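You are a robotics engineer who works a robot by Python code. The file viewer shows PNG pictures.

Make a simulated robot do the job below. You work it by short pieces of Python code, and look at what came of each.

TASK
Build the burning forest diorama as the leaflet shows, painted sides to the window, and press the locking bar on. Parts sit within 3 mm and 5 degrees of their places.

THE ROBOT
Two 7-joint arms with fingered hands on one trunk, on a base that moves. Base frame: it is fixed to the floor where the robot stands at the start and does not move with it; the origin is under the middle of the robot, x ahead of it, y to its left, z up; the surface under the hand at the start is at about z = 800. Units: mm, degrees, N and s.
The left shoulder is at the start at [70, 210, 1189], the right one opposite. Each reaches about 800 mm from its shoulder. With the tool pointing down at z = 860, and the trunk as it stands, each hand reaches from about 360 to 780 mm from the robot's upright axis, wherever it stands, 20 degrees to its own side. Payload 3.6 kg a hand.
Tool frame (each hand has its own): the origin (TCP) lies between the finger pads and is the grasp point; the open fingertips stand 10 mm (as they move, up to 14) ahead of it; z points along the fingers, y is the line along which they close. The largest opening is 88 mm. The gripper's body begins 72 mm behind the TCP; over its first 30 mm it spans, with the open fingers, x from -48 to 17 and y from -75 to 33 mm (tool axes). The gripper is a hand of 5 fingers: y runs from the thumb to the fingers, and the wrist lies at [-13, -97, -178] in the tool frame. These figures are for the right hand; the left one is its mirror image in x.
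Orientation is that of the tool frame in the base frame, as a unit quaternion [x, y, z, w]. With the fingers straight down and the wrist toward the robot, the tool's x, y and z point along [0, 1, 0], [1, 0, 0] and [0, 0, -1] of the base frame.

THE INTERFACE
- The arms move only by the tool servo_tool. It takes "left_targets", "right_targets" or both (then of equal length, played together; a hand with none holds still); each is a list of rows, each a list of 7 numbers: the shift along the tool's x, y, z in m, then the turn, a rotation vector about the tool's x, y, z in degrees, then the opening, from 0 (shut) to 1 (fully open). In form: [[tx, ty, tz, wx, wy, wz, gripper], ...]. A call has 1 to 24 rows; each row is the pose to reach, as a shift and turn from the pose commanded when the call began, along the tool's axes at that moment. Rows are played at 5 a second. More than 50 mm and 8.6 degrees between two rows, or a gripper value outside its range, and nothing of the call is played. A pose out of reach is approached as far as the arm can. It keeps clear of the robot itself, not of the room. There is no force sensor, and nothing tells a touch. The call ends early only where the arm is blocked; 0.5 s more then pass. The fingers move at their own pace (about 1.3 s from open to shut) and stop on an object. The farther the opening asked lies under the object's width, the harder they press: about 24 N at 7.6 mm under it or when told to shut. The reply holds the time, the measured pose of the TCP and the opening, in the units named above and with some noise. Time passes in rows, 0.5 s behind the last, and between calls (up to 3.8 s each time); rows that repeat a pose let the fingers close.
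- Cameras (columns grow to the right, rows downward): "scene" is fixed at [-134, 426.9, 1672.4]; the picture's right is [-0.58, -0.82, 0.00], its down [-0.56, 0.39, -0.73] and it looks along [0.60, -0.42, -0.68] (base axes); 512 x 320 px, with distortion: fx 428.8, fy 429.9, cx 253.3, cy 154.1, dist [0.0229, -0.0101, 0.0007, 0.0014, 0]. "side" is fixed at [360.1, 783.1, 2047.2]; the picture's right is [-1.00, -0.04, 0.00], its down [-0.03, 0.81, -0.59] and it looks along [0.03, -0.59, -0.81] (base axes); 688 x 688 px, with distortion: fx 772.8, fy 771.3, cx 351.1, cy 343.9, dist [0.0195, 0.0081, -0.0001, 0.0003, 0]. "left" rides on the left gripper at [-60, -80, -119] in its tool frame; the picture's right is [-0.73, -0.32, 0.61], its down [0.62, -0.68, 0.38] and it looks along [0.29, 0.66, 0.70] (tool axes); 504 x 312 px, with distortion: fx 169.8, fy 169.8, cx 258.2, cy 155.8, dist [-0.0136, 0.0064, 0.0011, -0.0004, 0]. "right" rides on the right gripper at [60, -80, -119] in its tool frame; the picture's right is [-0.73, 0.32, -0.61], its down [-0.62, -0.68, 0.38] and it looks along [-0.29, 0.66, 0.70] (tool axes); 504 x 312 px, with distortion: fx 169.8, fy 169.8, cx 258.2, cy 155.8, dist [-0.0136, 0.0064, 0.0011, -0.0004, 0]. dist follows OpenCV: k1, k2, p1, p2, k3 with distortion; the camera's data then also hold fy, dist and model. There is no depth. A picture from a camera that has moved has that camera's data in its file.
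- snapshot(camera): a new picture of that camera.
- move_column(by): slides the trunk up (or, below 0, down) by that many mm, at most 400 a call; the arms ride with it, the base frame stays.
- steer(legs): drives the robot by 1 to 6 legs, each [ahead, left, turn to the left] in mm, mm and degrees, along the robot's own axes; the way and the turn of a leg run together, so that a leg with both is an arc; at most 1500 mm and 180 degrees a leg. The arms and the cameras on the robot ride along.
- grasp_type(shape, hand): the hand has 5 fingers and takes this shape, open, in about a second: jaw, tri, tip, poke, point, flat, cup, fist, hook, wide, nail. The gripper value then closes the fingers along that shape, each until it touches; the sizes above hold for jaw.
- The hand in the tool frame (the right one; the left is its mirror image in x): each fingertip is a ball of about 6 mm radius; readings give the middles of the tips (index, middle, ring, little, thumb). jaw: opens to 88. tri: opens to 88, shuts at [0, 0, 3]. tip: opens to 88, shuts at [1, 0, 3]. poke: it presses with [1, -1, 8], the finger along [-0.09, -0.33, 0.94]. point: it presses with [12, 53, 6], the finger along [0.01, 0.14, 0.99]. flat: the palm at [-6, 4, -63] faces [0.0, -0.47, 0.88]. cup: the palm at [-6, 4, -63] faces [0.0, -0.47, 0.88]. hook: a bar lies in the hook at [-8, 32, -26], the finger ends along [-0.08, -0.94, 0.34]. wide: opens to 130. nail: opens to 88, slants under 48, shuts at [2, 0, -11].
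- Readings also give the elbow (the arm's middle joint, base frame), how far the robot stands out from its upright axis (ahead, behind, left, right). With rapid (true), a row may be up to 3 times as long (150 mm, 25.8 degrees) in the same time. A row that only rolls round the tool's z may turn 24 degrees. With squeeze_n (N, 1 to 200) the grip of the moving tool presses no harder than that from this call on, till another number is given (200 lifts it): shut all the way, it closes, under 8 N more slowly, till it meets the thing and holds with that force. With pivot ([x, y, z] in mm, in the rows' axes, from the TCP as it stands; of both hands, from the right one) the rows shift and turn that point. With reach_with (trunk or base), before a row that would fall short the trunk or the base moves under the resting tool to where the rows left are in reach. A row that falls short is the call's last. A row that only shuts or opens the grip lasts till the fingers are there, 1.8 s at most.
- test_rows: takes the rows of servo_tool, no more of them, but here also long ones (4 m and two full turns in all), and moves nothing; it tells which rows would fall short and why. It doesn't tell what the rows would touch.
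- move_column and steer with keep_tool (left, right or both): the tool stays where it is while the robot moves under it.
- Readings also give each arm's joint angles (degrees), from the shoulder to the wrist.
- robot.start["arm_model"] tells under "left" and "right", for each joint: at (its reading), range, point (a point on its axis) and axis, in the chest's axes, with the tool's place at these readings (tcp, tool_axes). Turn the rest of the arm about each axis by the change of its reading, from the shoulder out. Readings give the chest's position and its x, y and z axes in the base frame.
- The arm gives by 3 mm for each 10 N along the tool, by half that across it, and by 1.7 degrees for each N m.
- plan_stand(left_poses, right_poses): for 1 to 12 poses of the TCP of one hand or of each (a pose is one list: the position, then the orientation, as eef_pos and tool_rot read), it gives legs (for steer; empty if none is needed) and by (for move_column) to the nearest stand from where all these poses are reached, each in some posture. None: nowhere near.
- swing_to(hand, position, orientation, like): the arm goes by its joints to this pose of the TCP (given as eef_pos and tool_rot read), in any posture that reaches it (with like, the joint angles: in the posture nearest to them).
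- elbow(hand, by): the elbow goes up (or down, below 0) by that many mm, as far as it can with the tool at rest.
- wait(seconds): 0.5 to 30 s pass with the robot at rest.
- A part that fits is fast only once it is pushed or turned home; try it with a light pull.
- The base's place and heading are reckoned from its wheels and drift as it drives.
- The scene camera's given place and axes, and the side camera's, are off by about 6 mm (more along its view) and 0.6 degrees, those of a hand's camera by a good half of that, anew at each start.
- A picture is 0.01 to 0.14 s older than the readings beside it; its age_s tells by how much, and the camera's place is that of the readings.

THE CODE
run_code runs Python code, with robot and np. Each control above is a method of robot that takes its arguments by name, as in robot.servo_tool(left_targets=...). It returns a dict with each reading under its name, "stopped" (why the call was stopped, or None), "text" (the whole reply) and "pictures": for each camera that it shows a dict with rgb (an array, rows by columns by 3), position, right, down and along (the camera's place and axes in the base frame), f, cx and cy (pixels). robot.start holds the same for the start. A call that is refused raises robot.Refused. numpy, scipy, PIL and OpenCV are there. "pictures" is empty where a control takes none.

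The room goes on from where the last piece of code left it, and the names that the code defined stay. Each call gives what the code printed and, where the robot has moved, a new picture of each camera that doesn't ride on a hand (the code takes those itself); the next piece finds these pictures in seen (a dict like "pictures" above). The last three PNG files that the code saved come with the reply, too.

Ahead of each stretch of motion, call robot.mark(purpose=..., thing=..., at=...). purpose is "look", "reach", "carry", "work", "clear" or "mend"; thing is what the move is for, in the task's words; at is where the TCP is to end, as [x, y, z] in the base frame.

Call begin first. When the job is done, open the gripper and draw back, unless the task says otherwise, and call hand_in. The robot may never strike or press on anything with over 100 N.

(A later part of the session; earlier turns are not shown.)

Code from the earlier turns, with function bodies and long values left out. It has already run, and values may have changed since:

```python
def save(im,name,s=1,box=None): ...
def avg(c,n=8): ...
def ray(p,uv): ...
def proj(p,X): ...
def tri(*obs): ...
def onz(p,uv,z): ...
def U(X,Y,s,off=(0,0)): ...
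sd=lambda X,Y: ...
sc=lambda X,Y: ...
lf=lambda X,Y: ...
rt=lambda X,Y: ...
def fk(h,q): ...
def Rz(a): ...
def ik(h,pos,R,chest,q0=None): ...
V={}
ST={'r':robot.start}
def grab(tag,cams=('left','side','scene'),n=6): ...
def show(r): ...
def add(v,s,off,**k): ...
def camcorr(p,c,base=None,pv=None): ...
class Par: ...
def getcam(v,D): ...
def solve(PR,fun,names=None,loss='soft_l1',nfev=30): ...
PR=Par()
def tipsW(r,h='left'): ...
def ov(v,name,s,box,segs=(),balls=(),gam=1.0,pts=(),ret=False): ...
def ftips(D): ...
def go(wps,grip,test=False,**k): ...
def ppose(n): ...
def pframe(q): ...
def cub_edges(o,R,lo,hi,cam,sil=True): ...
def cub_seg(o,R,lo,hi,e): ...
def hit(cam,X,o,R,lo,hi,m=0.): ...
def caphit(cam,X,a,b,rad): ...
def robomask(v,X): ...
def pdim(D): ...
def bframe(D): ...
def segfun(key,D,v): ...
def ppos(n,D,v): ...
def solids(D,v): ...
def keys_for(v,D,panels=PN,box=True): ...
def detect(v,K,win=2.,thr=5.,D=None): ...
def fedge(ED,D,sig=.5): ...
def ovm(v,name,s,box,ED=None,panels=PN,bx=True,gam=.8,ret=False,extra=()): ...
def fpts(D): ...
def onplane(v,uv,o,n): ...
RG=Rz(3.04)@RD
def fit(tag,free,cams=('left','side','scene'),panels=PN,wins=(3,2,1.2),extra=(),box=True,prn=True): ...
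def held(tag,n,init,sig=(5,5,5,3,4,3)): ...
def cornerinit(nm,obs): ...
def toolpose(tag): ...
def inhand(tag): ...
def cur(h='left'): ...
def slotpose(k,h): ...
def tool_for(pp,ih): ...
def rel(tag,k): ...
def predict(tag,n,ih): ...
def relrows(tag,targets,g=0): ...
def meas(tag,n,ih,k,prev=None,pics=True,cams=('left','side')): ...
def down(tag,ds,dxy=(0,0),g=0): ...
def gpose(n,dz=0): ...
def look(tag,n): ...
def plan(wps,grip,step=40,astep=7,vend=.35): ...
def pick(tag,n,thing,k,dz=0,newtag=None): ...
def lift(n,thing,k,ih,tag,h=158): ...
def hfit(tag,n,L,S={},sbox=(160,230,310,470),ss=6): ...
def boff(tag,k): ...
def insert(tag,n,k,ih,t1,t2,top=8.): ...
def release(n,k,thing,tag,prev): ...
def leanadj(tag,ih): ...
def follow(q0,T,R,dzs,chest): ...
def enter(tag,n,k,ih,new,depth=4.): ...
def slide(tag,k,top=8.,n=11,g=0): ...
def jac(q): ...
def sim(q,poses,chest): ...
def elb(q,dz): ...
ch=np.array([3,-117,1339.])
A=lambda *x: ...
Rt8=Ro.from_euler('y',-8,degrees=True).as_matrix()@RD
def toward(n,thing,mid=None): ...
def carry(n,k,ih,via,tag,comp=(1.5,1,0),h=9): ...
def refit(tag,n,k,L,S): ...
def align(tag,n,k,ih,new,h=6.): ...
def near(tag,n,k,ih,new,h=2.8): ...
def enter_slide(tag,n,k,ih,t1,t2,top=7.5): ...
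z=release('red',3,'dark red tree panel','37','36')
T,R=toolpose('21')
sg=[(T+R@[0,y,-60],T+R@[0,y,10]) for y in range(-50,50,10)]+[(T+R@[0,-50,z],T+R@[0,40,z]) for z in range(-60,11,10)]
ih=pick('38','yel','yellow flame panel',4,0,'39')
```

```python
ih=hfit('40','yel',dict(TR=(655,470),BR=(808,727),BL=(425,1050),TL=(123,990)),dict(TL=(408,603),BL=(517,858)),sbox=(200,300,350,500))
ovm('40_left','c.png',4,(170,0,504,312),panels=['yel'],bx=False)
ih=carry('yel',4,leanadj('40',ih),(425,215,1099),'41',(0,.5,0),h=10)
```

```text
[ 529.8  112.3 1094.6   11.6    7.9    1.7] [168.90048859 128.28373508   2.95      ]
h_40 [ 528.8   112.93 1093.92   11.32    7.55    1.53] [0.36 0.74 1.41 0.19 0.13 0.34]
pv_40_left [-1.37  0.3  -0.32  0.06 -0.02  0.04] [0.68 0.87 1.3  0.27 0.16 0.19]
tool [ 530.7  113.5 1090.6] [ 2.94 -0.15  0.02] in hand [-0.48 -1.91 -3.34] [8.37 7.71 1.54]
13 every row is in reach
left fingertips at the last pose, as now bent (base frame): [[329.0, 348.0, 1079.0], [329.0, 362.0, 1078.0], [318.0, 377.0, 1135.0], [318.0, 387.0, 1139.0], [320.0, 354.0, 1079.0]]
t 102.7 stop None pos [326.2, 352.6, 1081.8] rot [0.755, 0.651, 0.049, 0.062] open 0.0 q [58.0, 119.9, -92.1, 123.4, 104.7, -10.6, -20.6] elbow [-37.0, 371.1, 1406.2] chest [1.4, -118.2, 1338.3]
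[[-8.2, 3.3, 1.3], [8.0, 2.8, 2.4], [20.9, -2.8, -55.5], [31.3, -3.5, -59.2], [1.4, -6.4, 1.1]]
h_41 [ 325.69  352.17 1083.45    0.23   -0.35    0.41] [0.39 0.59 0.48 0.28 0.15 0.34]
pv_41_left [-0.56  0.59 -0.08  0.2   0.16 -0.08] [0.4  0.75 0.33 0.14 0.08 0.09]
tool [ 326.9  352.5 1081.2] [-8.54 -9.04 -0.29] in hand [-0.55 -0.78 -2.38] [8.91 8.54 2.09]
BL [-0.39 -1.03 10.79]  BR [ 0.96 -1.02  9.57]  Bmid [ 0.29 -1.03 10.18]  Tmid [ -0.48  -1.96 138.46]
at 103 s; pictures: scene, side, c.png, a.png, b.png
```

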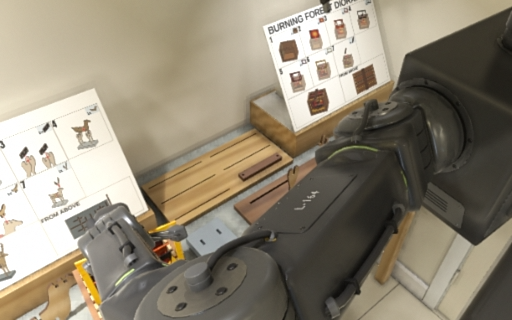

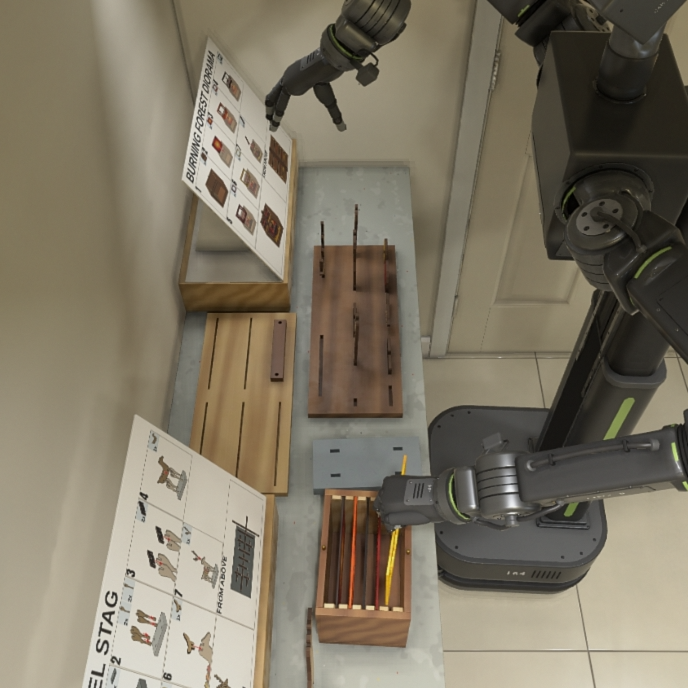

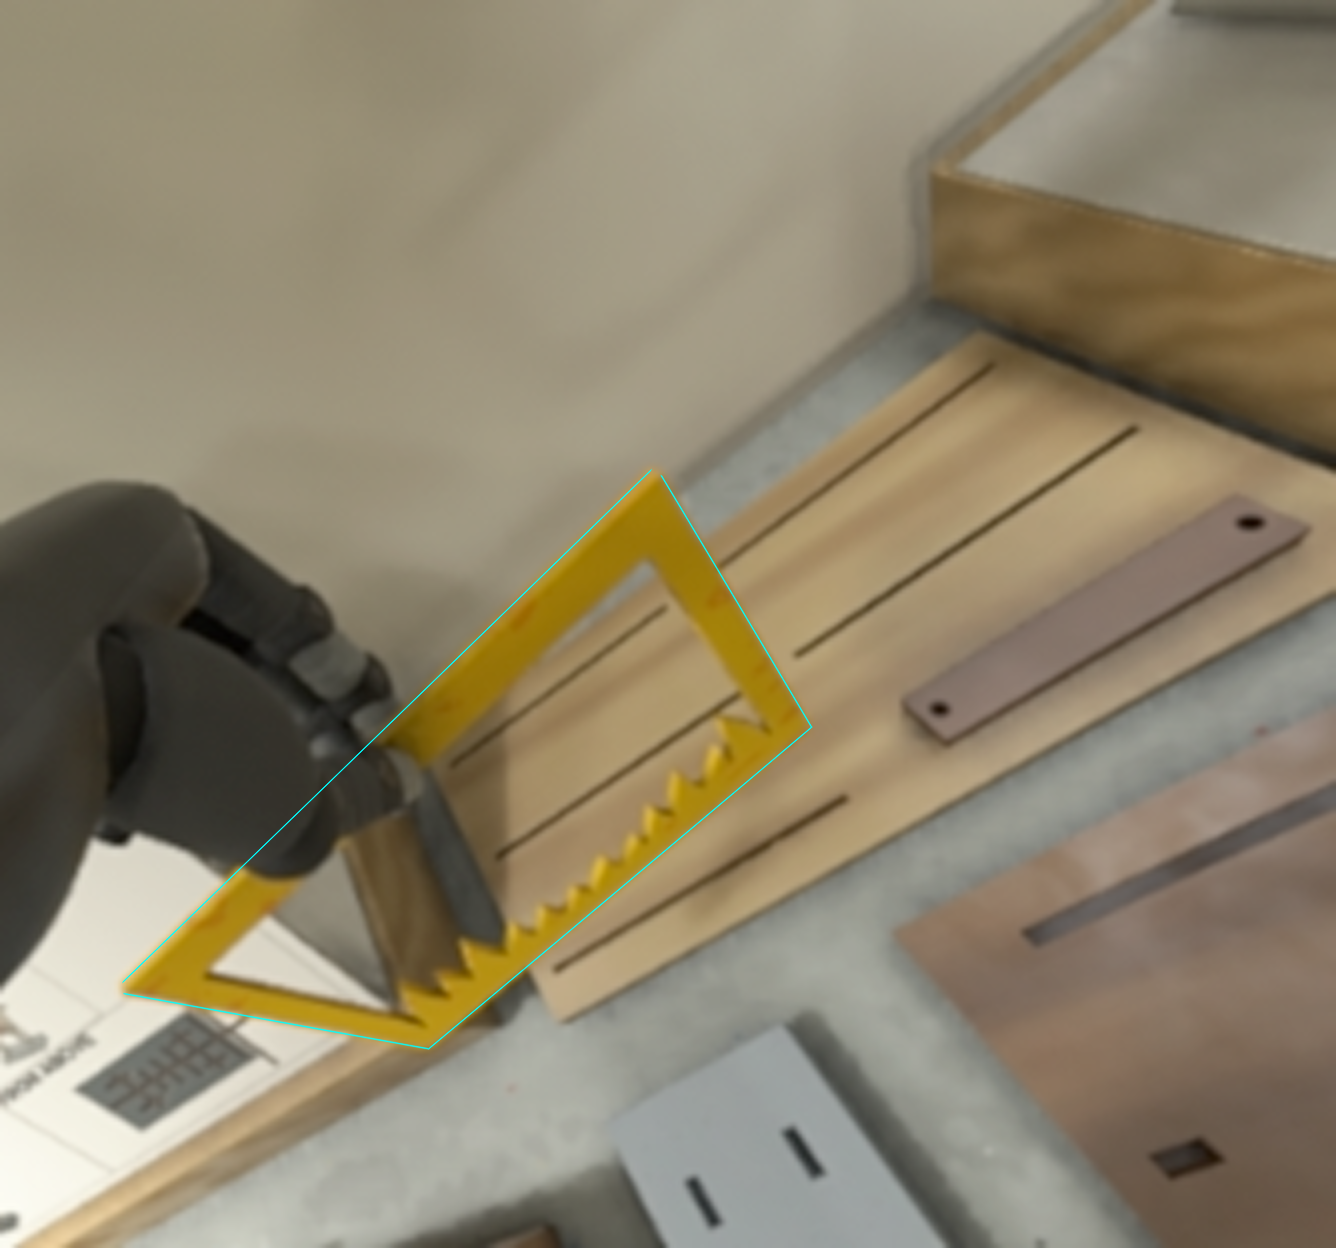

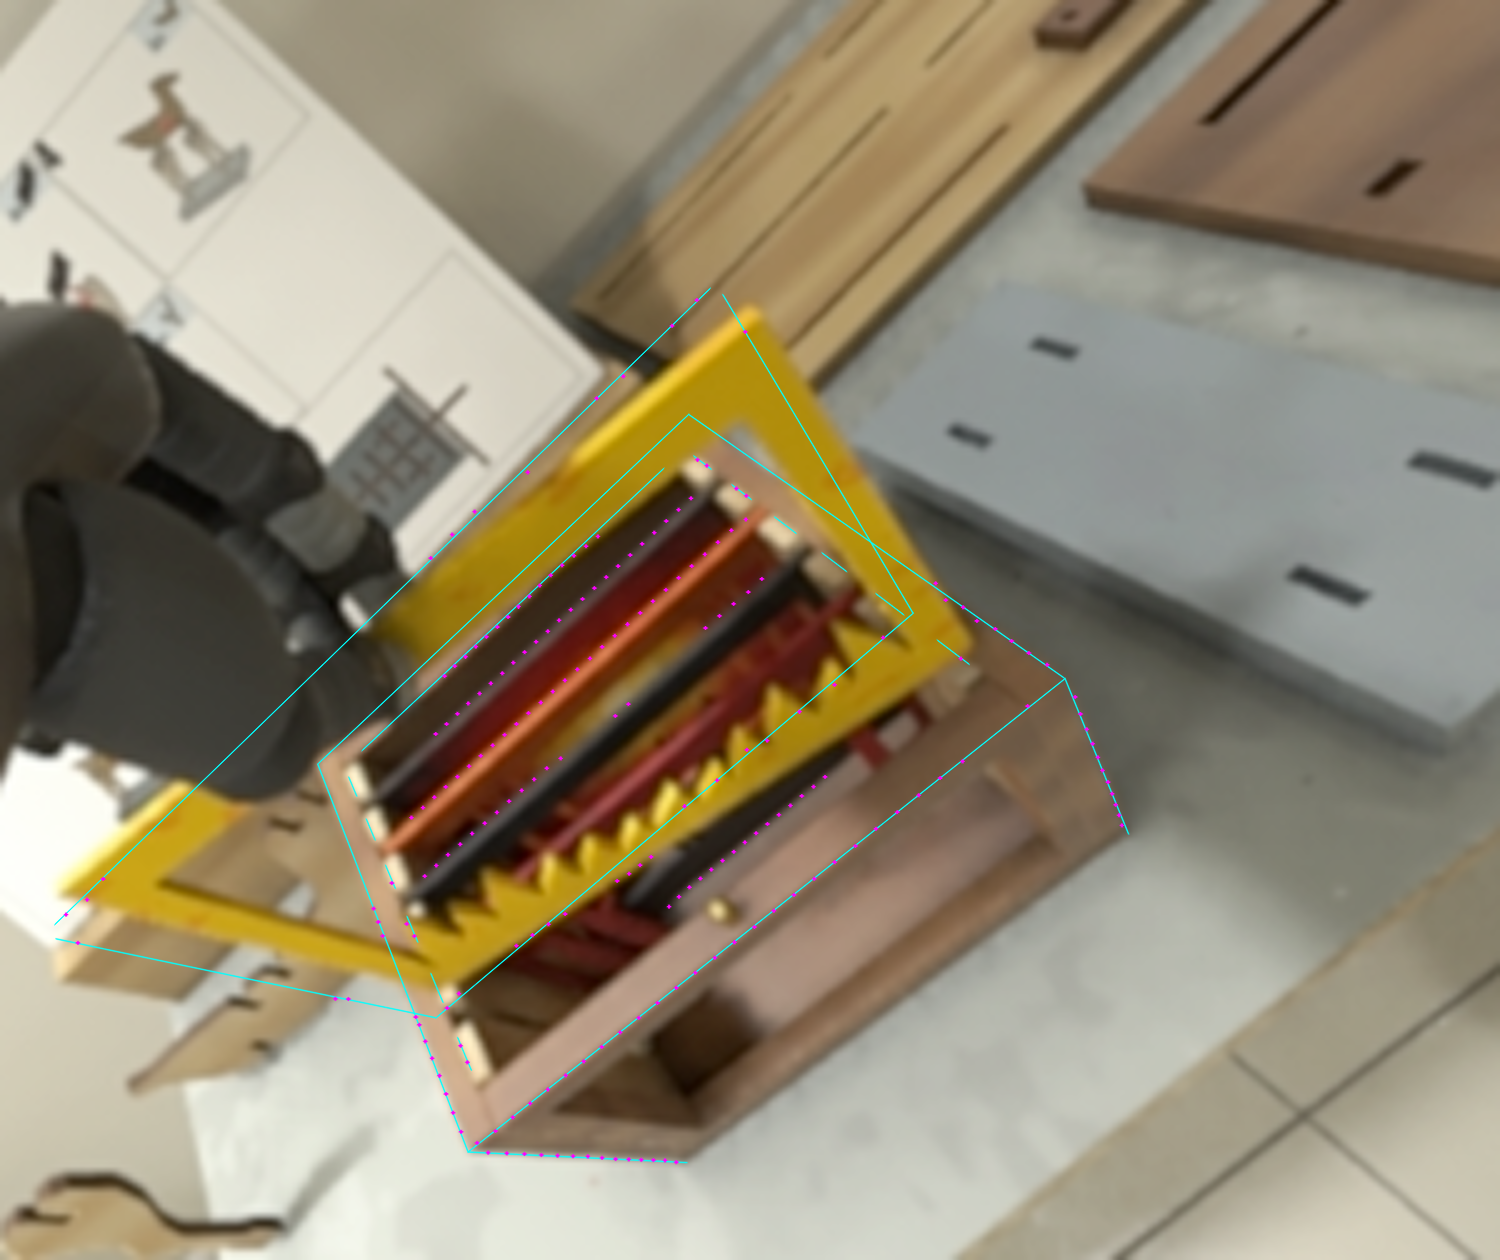

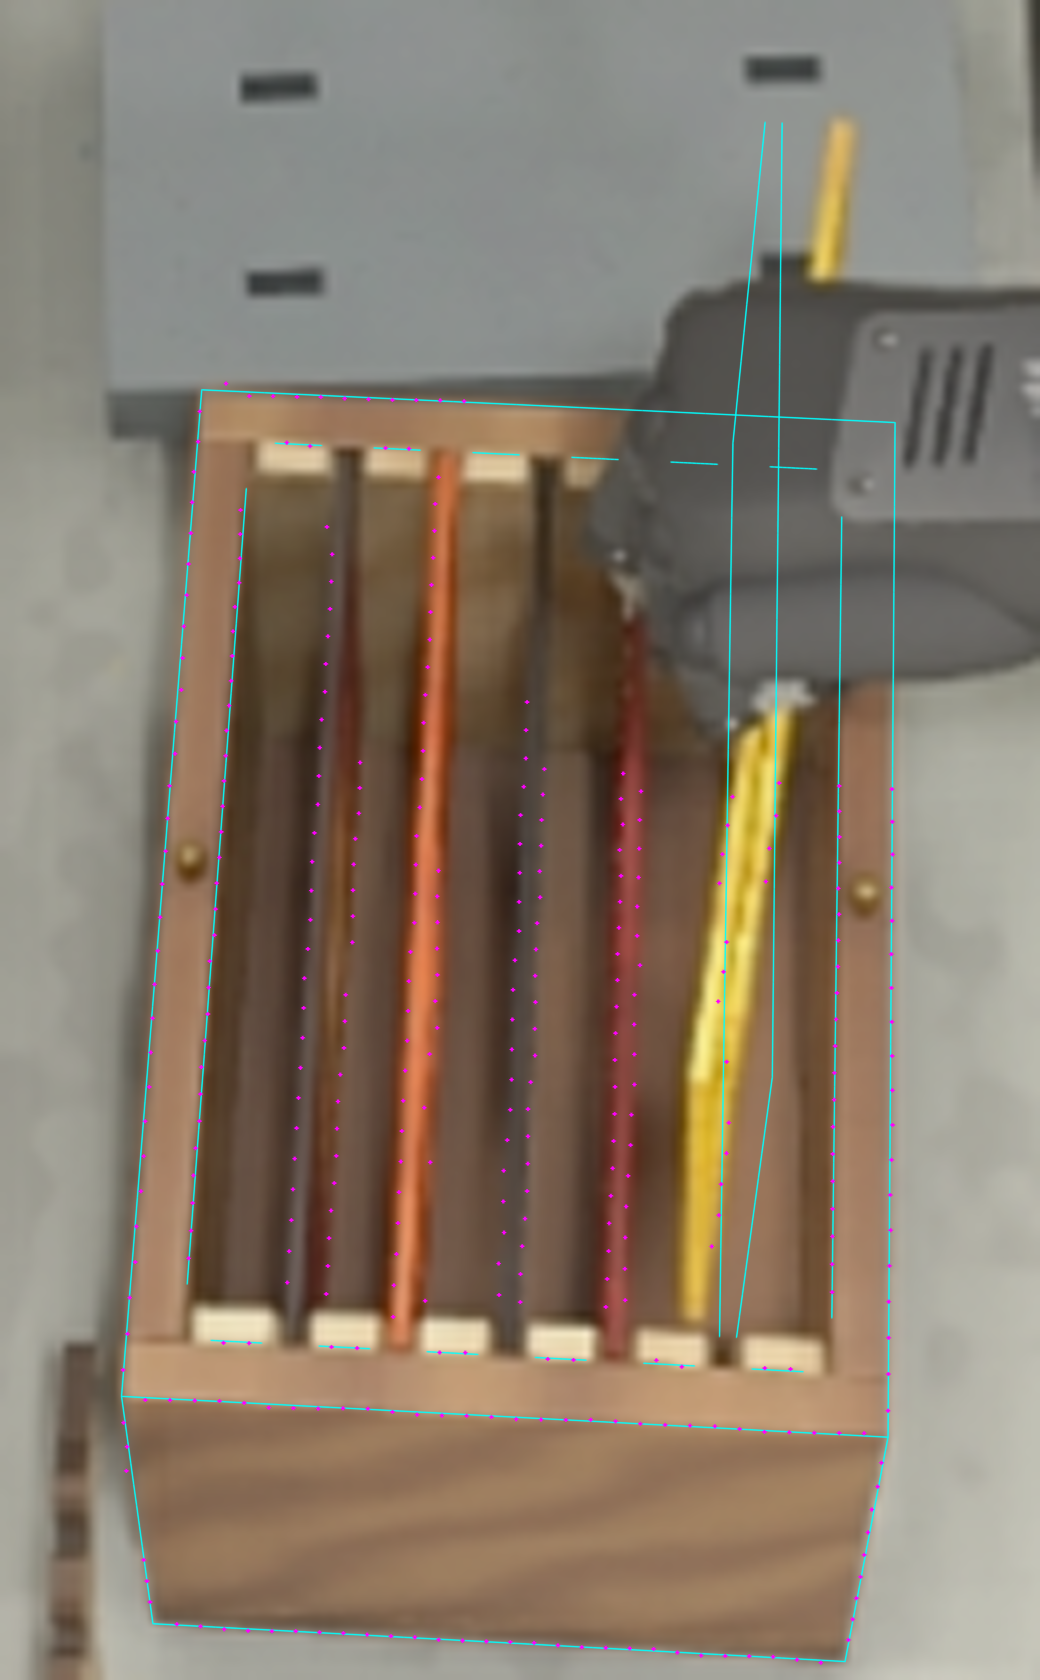

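```python
ih=refit('41','yel',4,dict(TR=(755,307),BR=(975,645),BL=(432,988),TL=(57,890)),dict(TR=(844,120),TL=(700,1080),BL=(692,1320)))
ovm('41_left','c.png',5,(190,60,490,312),panels=['yel'])
ih=align('41','yel',4,ih,'42')
```

```text
[ 324.4  353.  1084.9   -7.4    1.6   -1.3] [168.90919175 128.29925539   2.95      ]
h_41 [ 324.96  353.01 1083.82   -7.22    1.49   -1.53] [0.16 0.47 0.39 0.11 0.09 0.21]
pv_41_left [-0.16  0.66 -0.23  0.21  0.23 -0.13] [0.34 0.74 0.32 0.13 0.07 0.08]
tool [ 327.2  352.5 1081. ] [-8.58 -8.97 -0.29] in hand [ 0.11 -1.83 -3.18] [ 1.43 10.45 -1.03]
BL [ 5.28 -4.78  8.36]  BR [-15.16  -3.47  12.87]  Bmid [-4.94 -4.12 10.61]  Tmid [ -1.21  -1.12 138.82]  
t 104.2 stop None pos [327.7, 354.3, 1076.6] rot [0.716, 0.692, 0.074, 0.06] open 0.0 q [15.2, 123.3, -69.9, 126.6, 115.2, 17.1, -17.4] elbow [40.1, 363.4, 1480.4] chest [1.3, -117.7, 1339.1]
[[-5.7, 3.0, 2.8], [6.6, 1.6, 3.0], [20.9, -2.8, -55.5], [31.3, -3.5, -59.2], [1.4, -6.4, 1.1]]
h_42 [ 326.28  353.55 1079.53    0.01    0.03   -0.  ] [0.24 0.4  0.56 0.16 0.12 0.29]
pv_42_left [-0.4   0.15  0.59  0.08  0.11 -0.09] [0.35 0.54 0.31 0.1  0.07 0.08]
tool [ 327.7  354.9 1077.5] [ -2.16 -10.56   1.36] in hand [-1.37 -0.99 -2.31] [ 1.95 10.63 -0.98]
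BL [-0.3  -0.59  6.23]  BR [ 0.38 -0.59  6.24]  Bmid [ 0.04 -0.59  6.24]  Tmid [  0.1   -0.58 134.54]
at 104 s; pictures: scene, side, c.png, a.png, b.png
```

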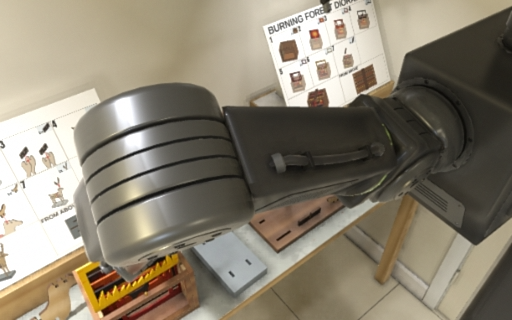

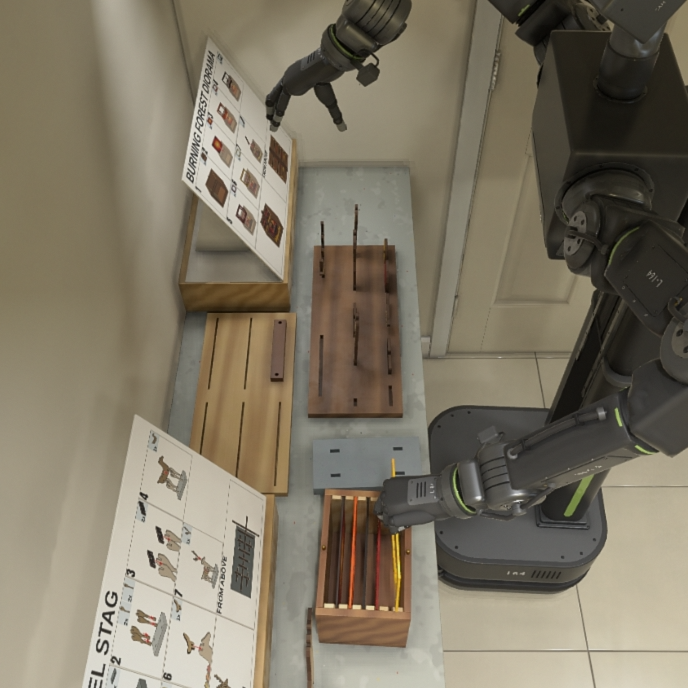

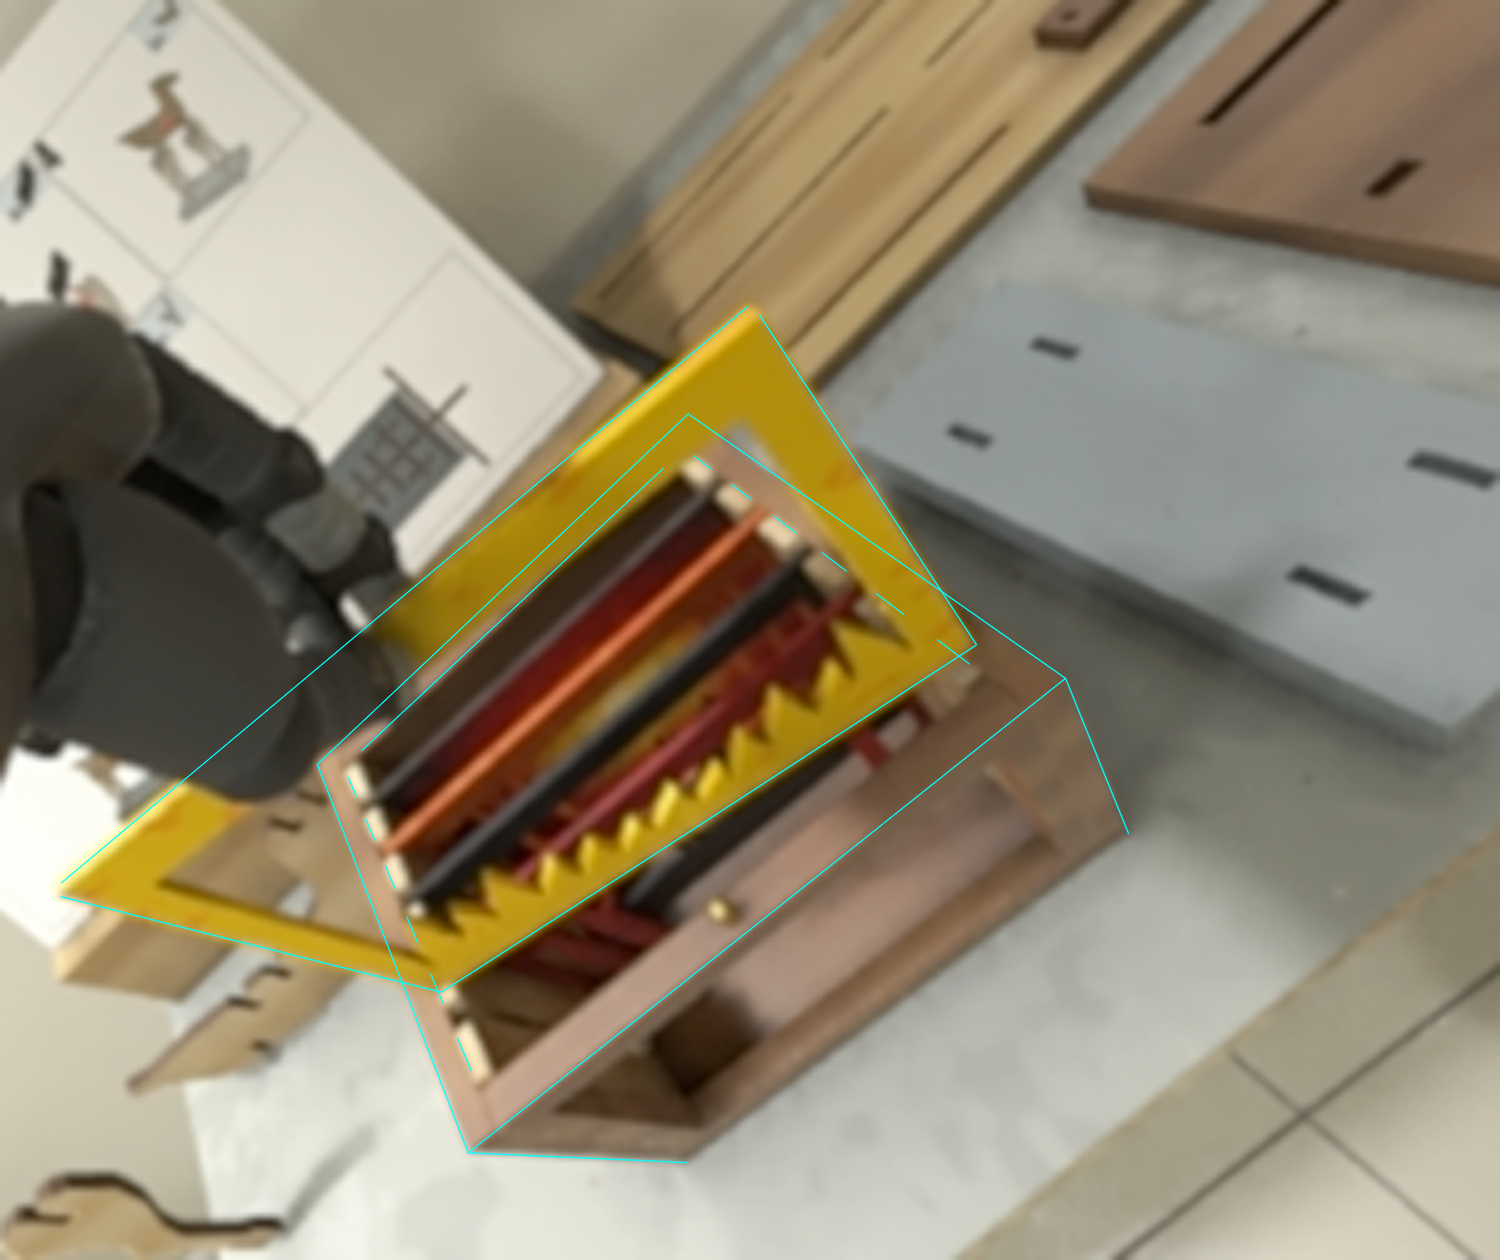

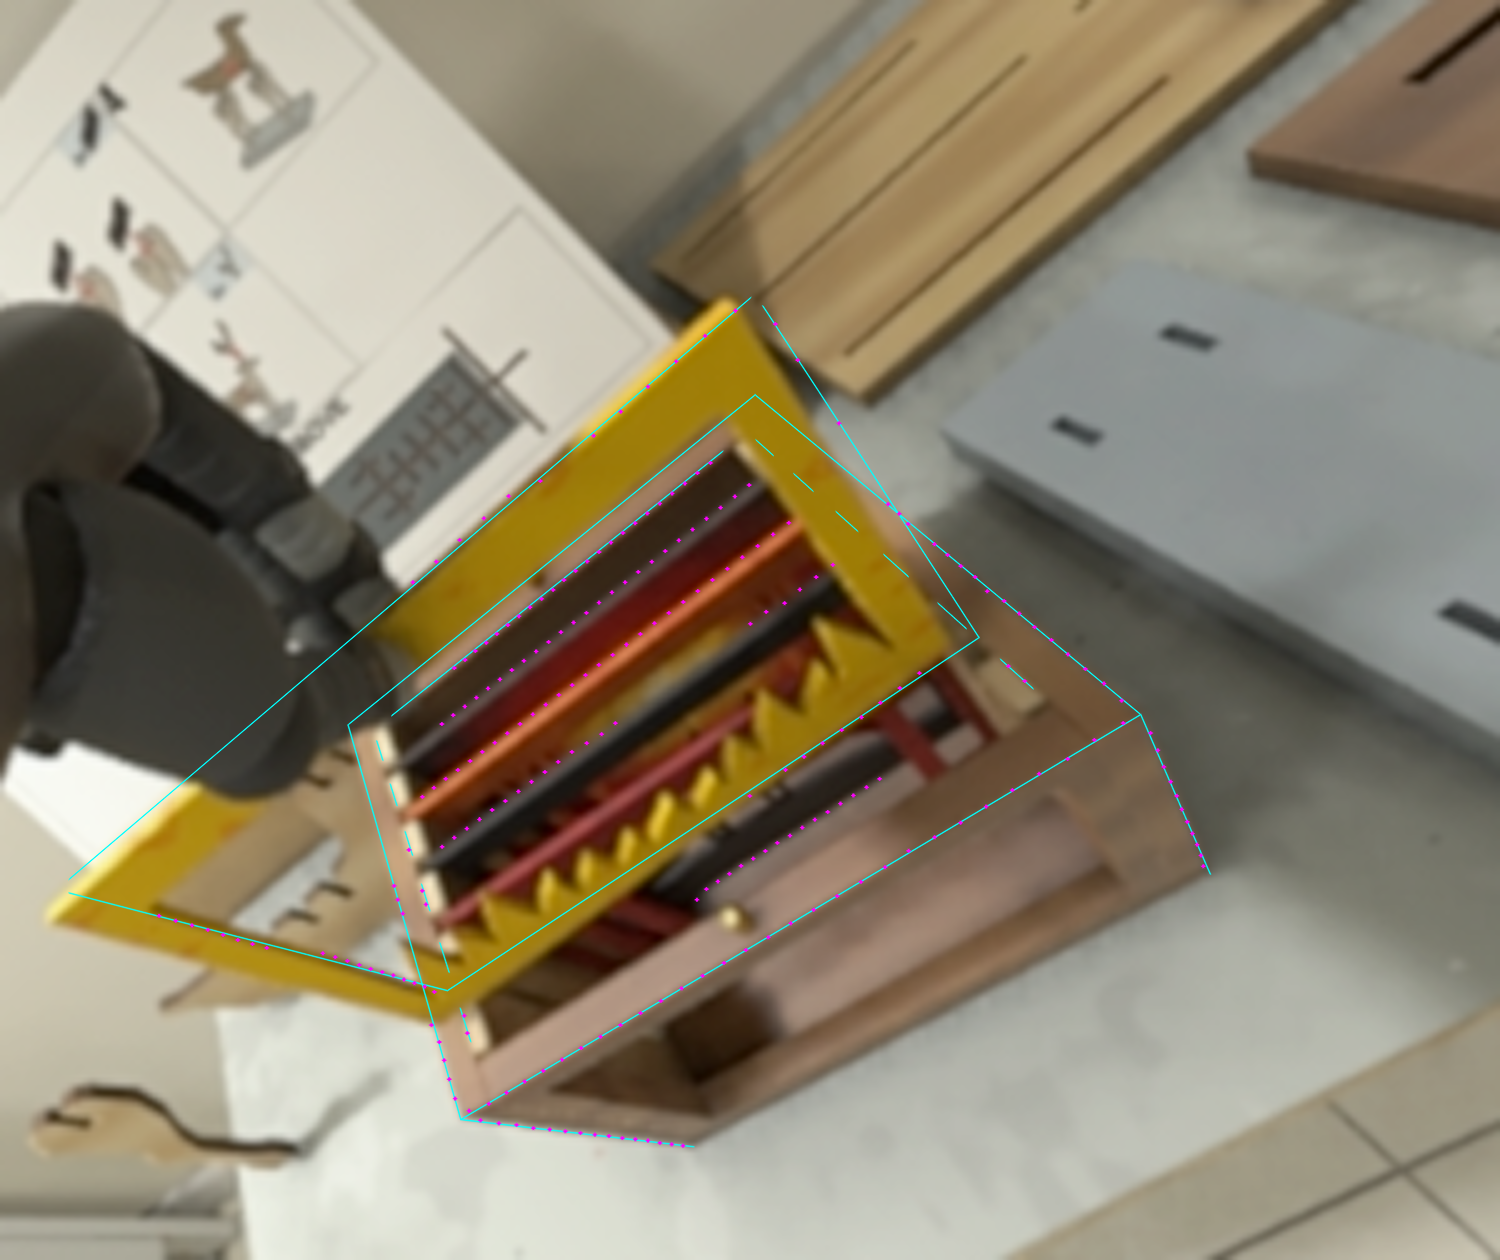

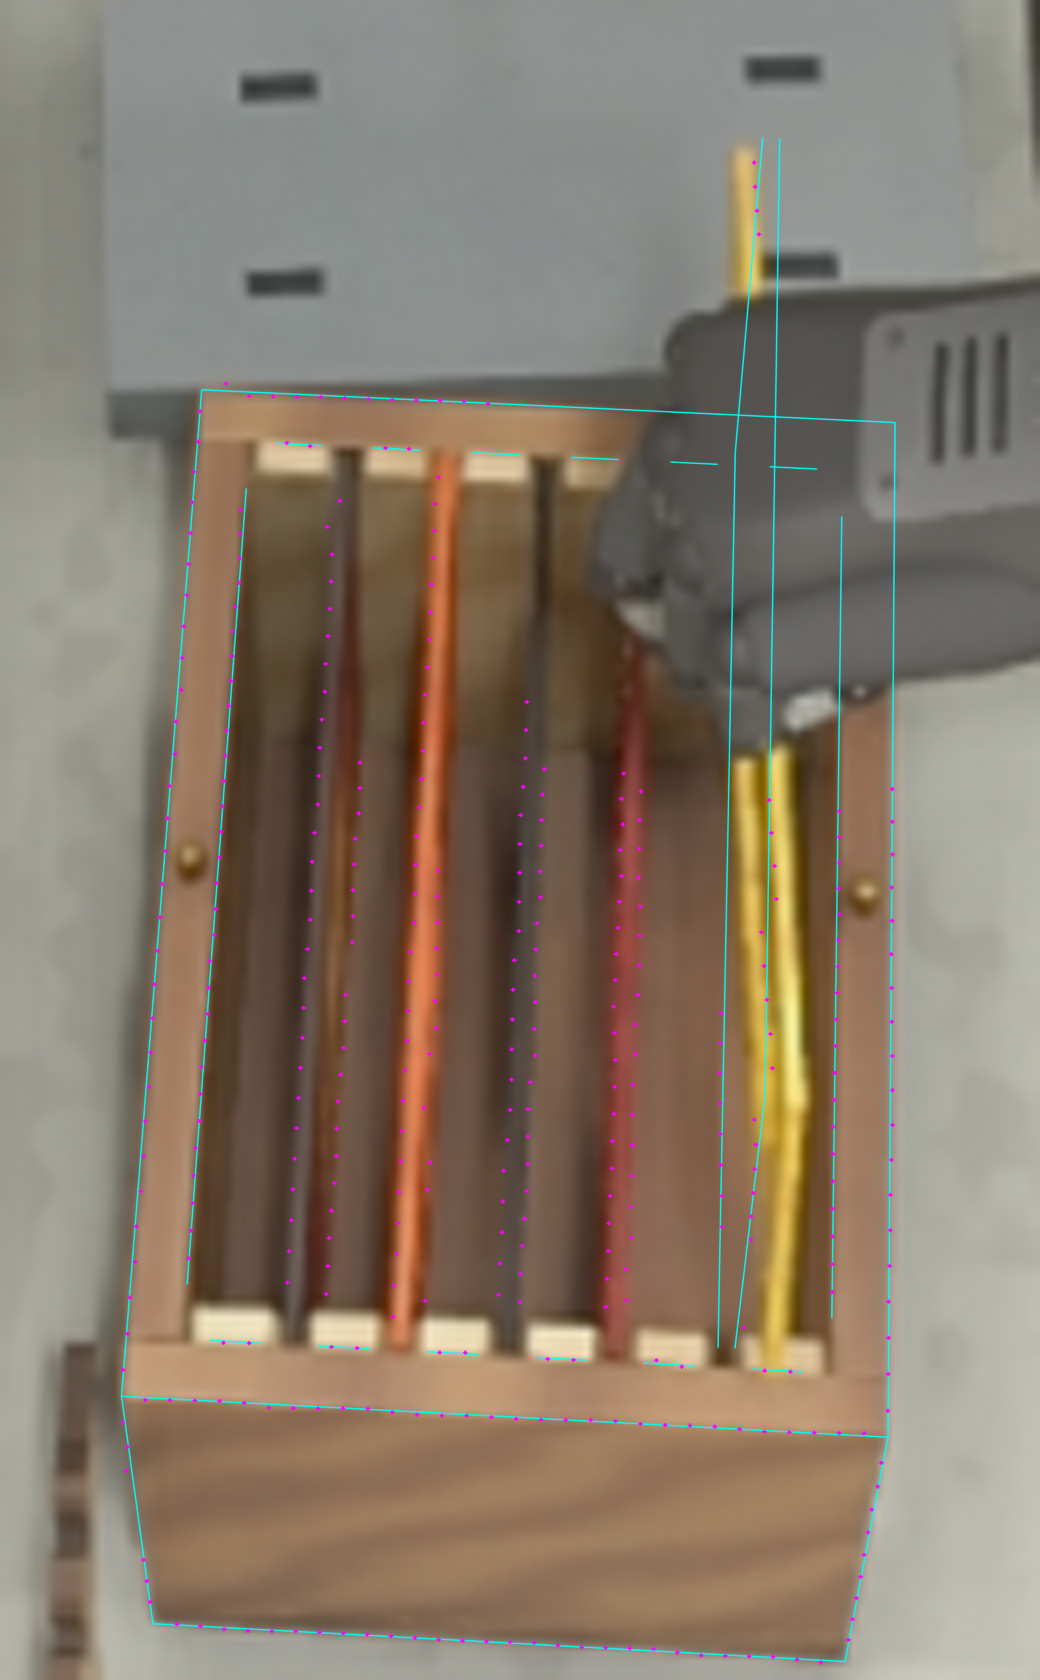

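```python
import inspect
ih=refit('42','yel',4,dict(TR=(728,297),BR=(950,652),BL=(430,1020),TL=(47,917)),dict(TR=(744,148),TL=(797,1108),BL=(772,1370)))
```

```text
[ 325.3  355.8 1081.4    3.3    1.1    1.3] [168.90506242 128.30088272   2.95      ]
h_42 [ 325.43  355.61 1080.54    3.52    1.07    1.32] [0.16 0.37 0.32 0.1  0.09 0.18]
pv_42_left [-0.68  0.3   0.59  0.03  0.05 -0.05] [0.31 0.52 0.3  0.1  0.06 0.08]
tool [ 327.5  355.1 1077.5] [ -2.11 -10.62   1.31] in hand [ 0.55 -1.49 -3.34] [ 5.48 11.76  1.05]
BL [-8.81  4.07  9.25]  BR [2.15 4.48 5.35]  Bmid [-3.33  4.28  7.3 ]  Tmid [ -0.75   1.47 135.54]
at 104 s; pictures: a.png, b.png
```

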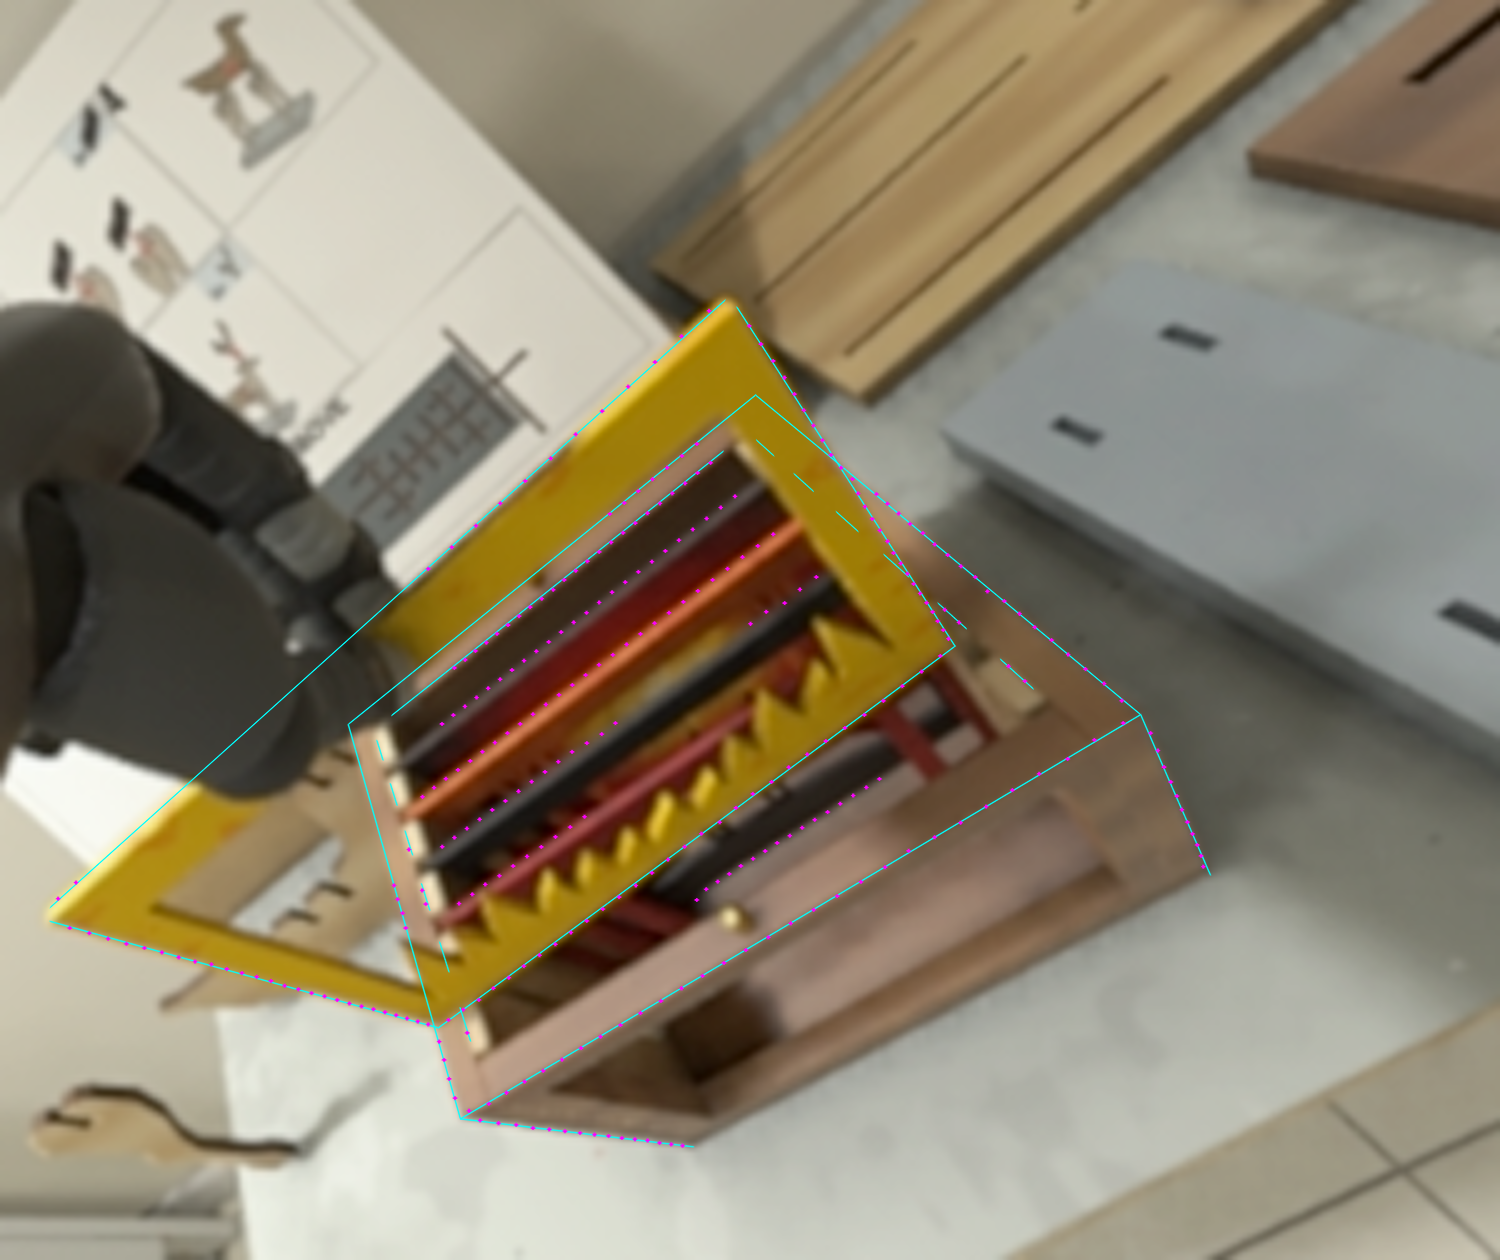

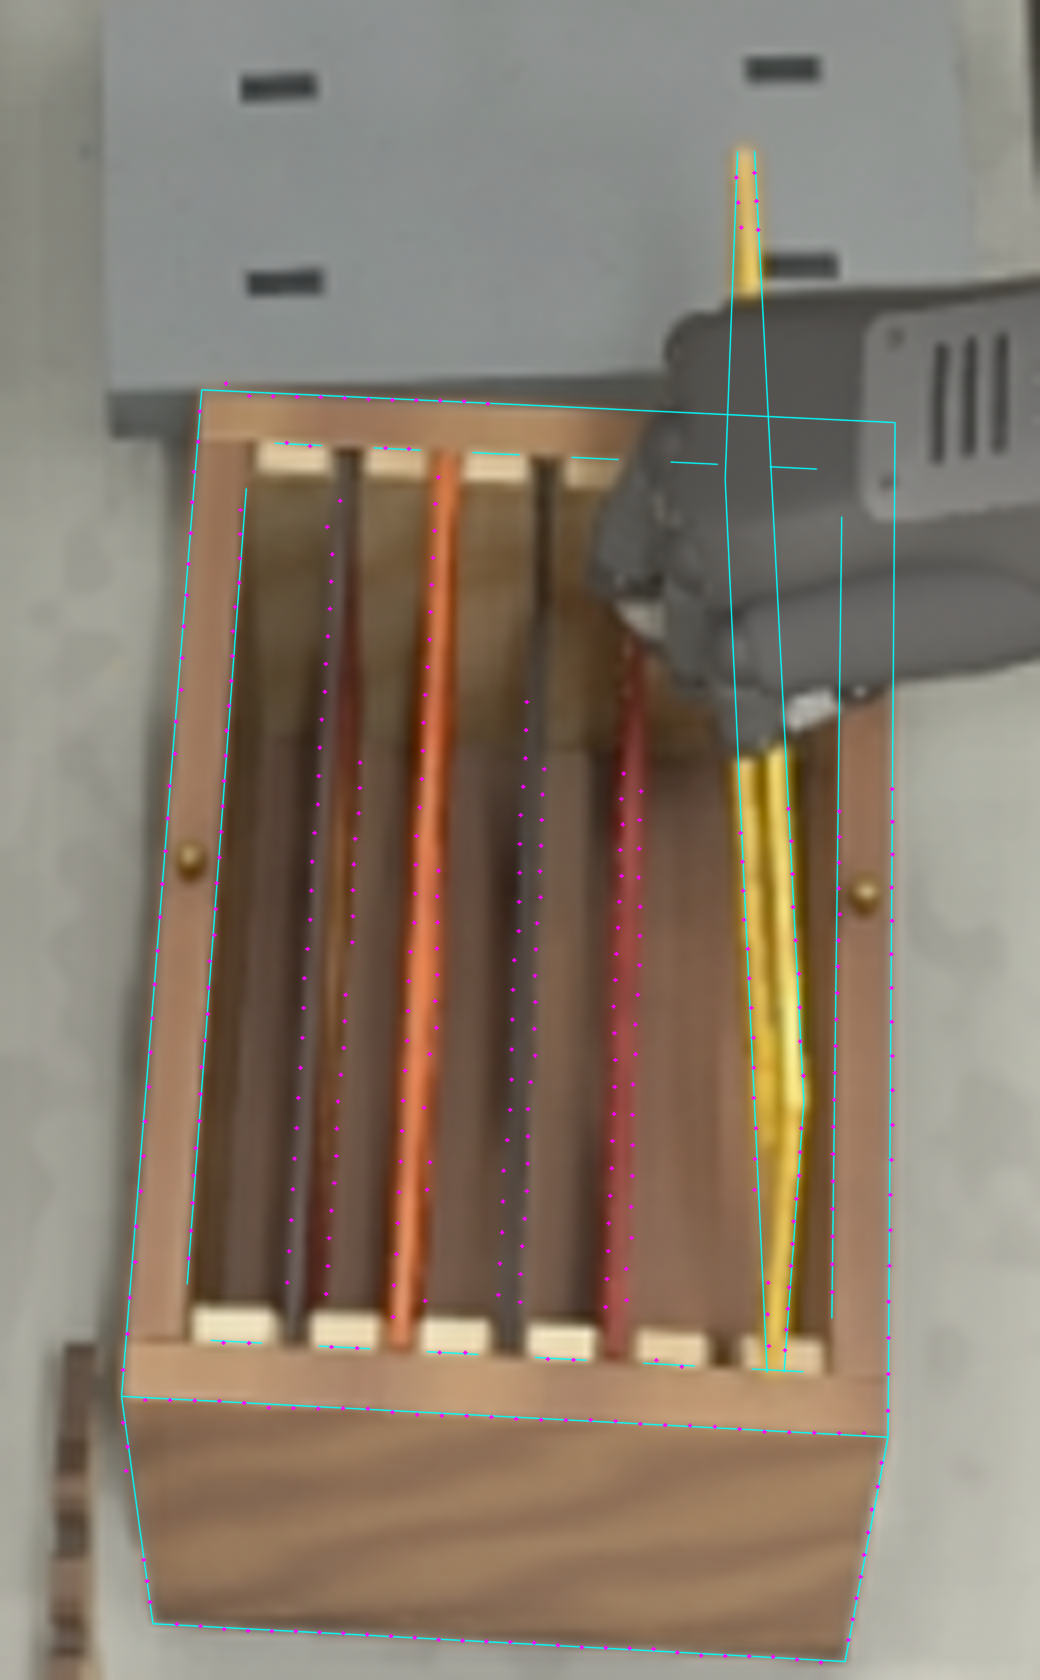

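```python
ih=align('42','yel',4,ih,'43')
print(ST['r']['left_joints'] if 'left_joints' in ST['r'] else list(ST['r'].keys()))
```

```text
t 105.6 stop None pos [329.4, 354.0, 1076.0] rot [0.735, 0.669, 0.072, 0.079] open 0.0 q [24.7, 121.0, -76.0, 124.5, 97.3, 13.0, -4.6] elbow [20.5, 369.4, 1463.7] chest [1.4, -117.7, 1339.1]
[[-9.0, 3.0, 2.7], [6.7, 0.8, 2.6], [20.9, -2.8, -55.5], [31.3, -3.5, -59.2], [0.6, -8.8, 1.8]]
h_43 [ 325.56  352.71 1079.81   -0.69   -0.59    1.85] [0.17 0.4  0.38 0.13 0.14 0.23]
pv_43_left [ 0.57 -0.23  0.8   0.01 -0.05 -0.07] [0.32 0.54 0.29 0.1  0.06 0.08]
tool [ 328.8  353.3 1076.3] [ -5.44 -12.35  -0.03] in hand [-0.85 -2.4  -4.08] [ 4.85 11.71  2.92]
BL [1.41 2.66 9.31]  BR [0.09 2.75 3.86]  Bmid [0.75 2.71 6.59]  Tmid [ -0.61  -1.42 134.81]  
['stopped', 'text', 't', 'left_eef_pos', 'left_tool_rot', 'left_opening', 'left_shape', 'left_fingertips', 'left_joint angles', 'left_elbow', 'right_eef_pos', 'right_tool_rot', 'right_opening', 'right_shape', 'right_fingertips', 'right_joint angles', 'right_elbow', "left joints allow a turn about the tool's z of", 'trunk travel left (down, up)', 'robot x, y, heading', 'stands out', 'chest position', 'chest axes', 'pictures']
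at 106 s; pictures: scene, side, a.png, b.png
```

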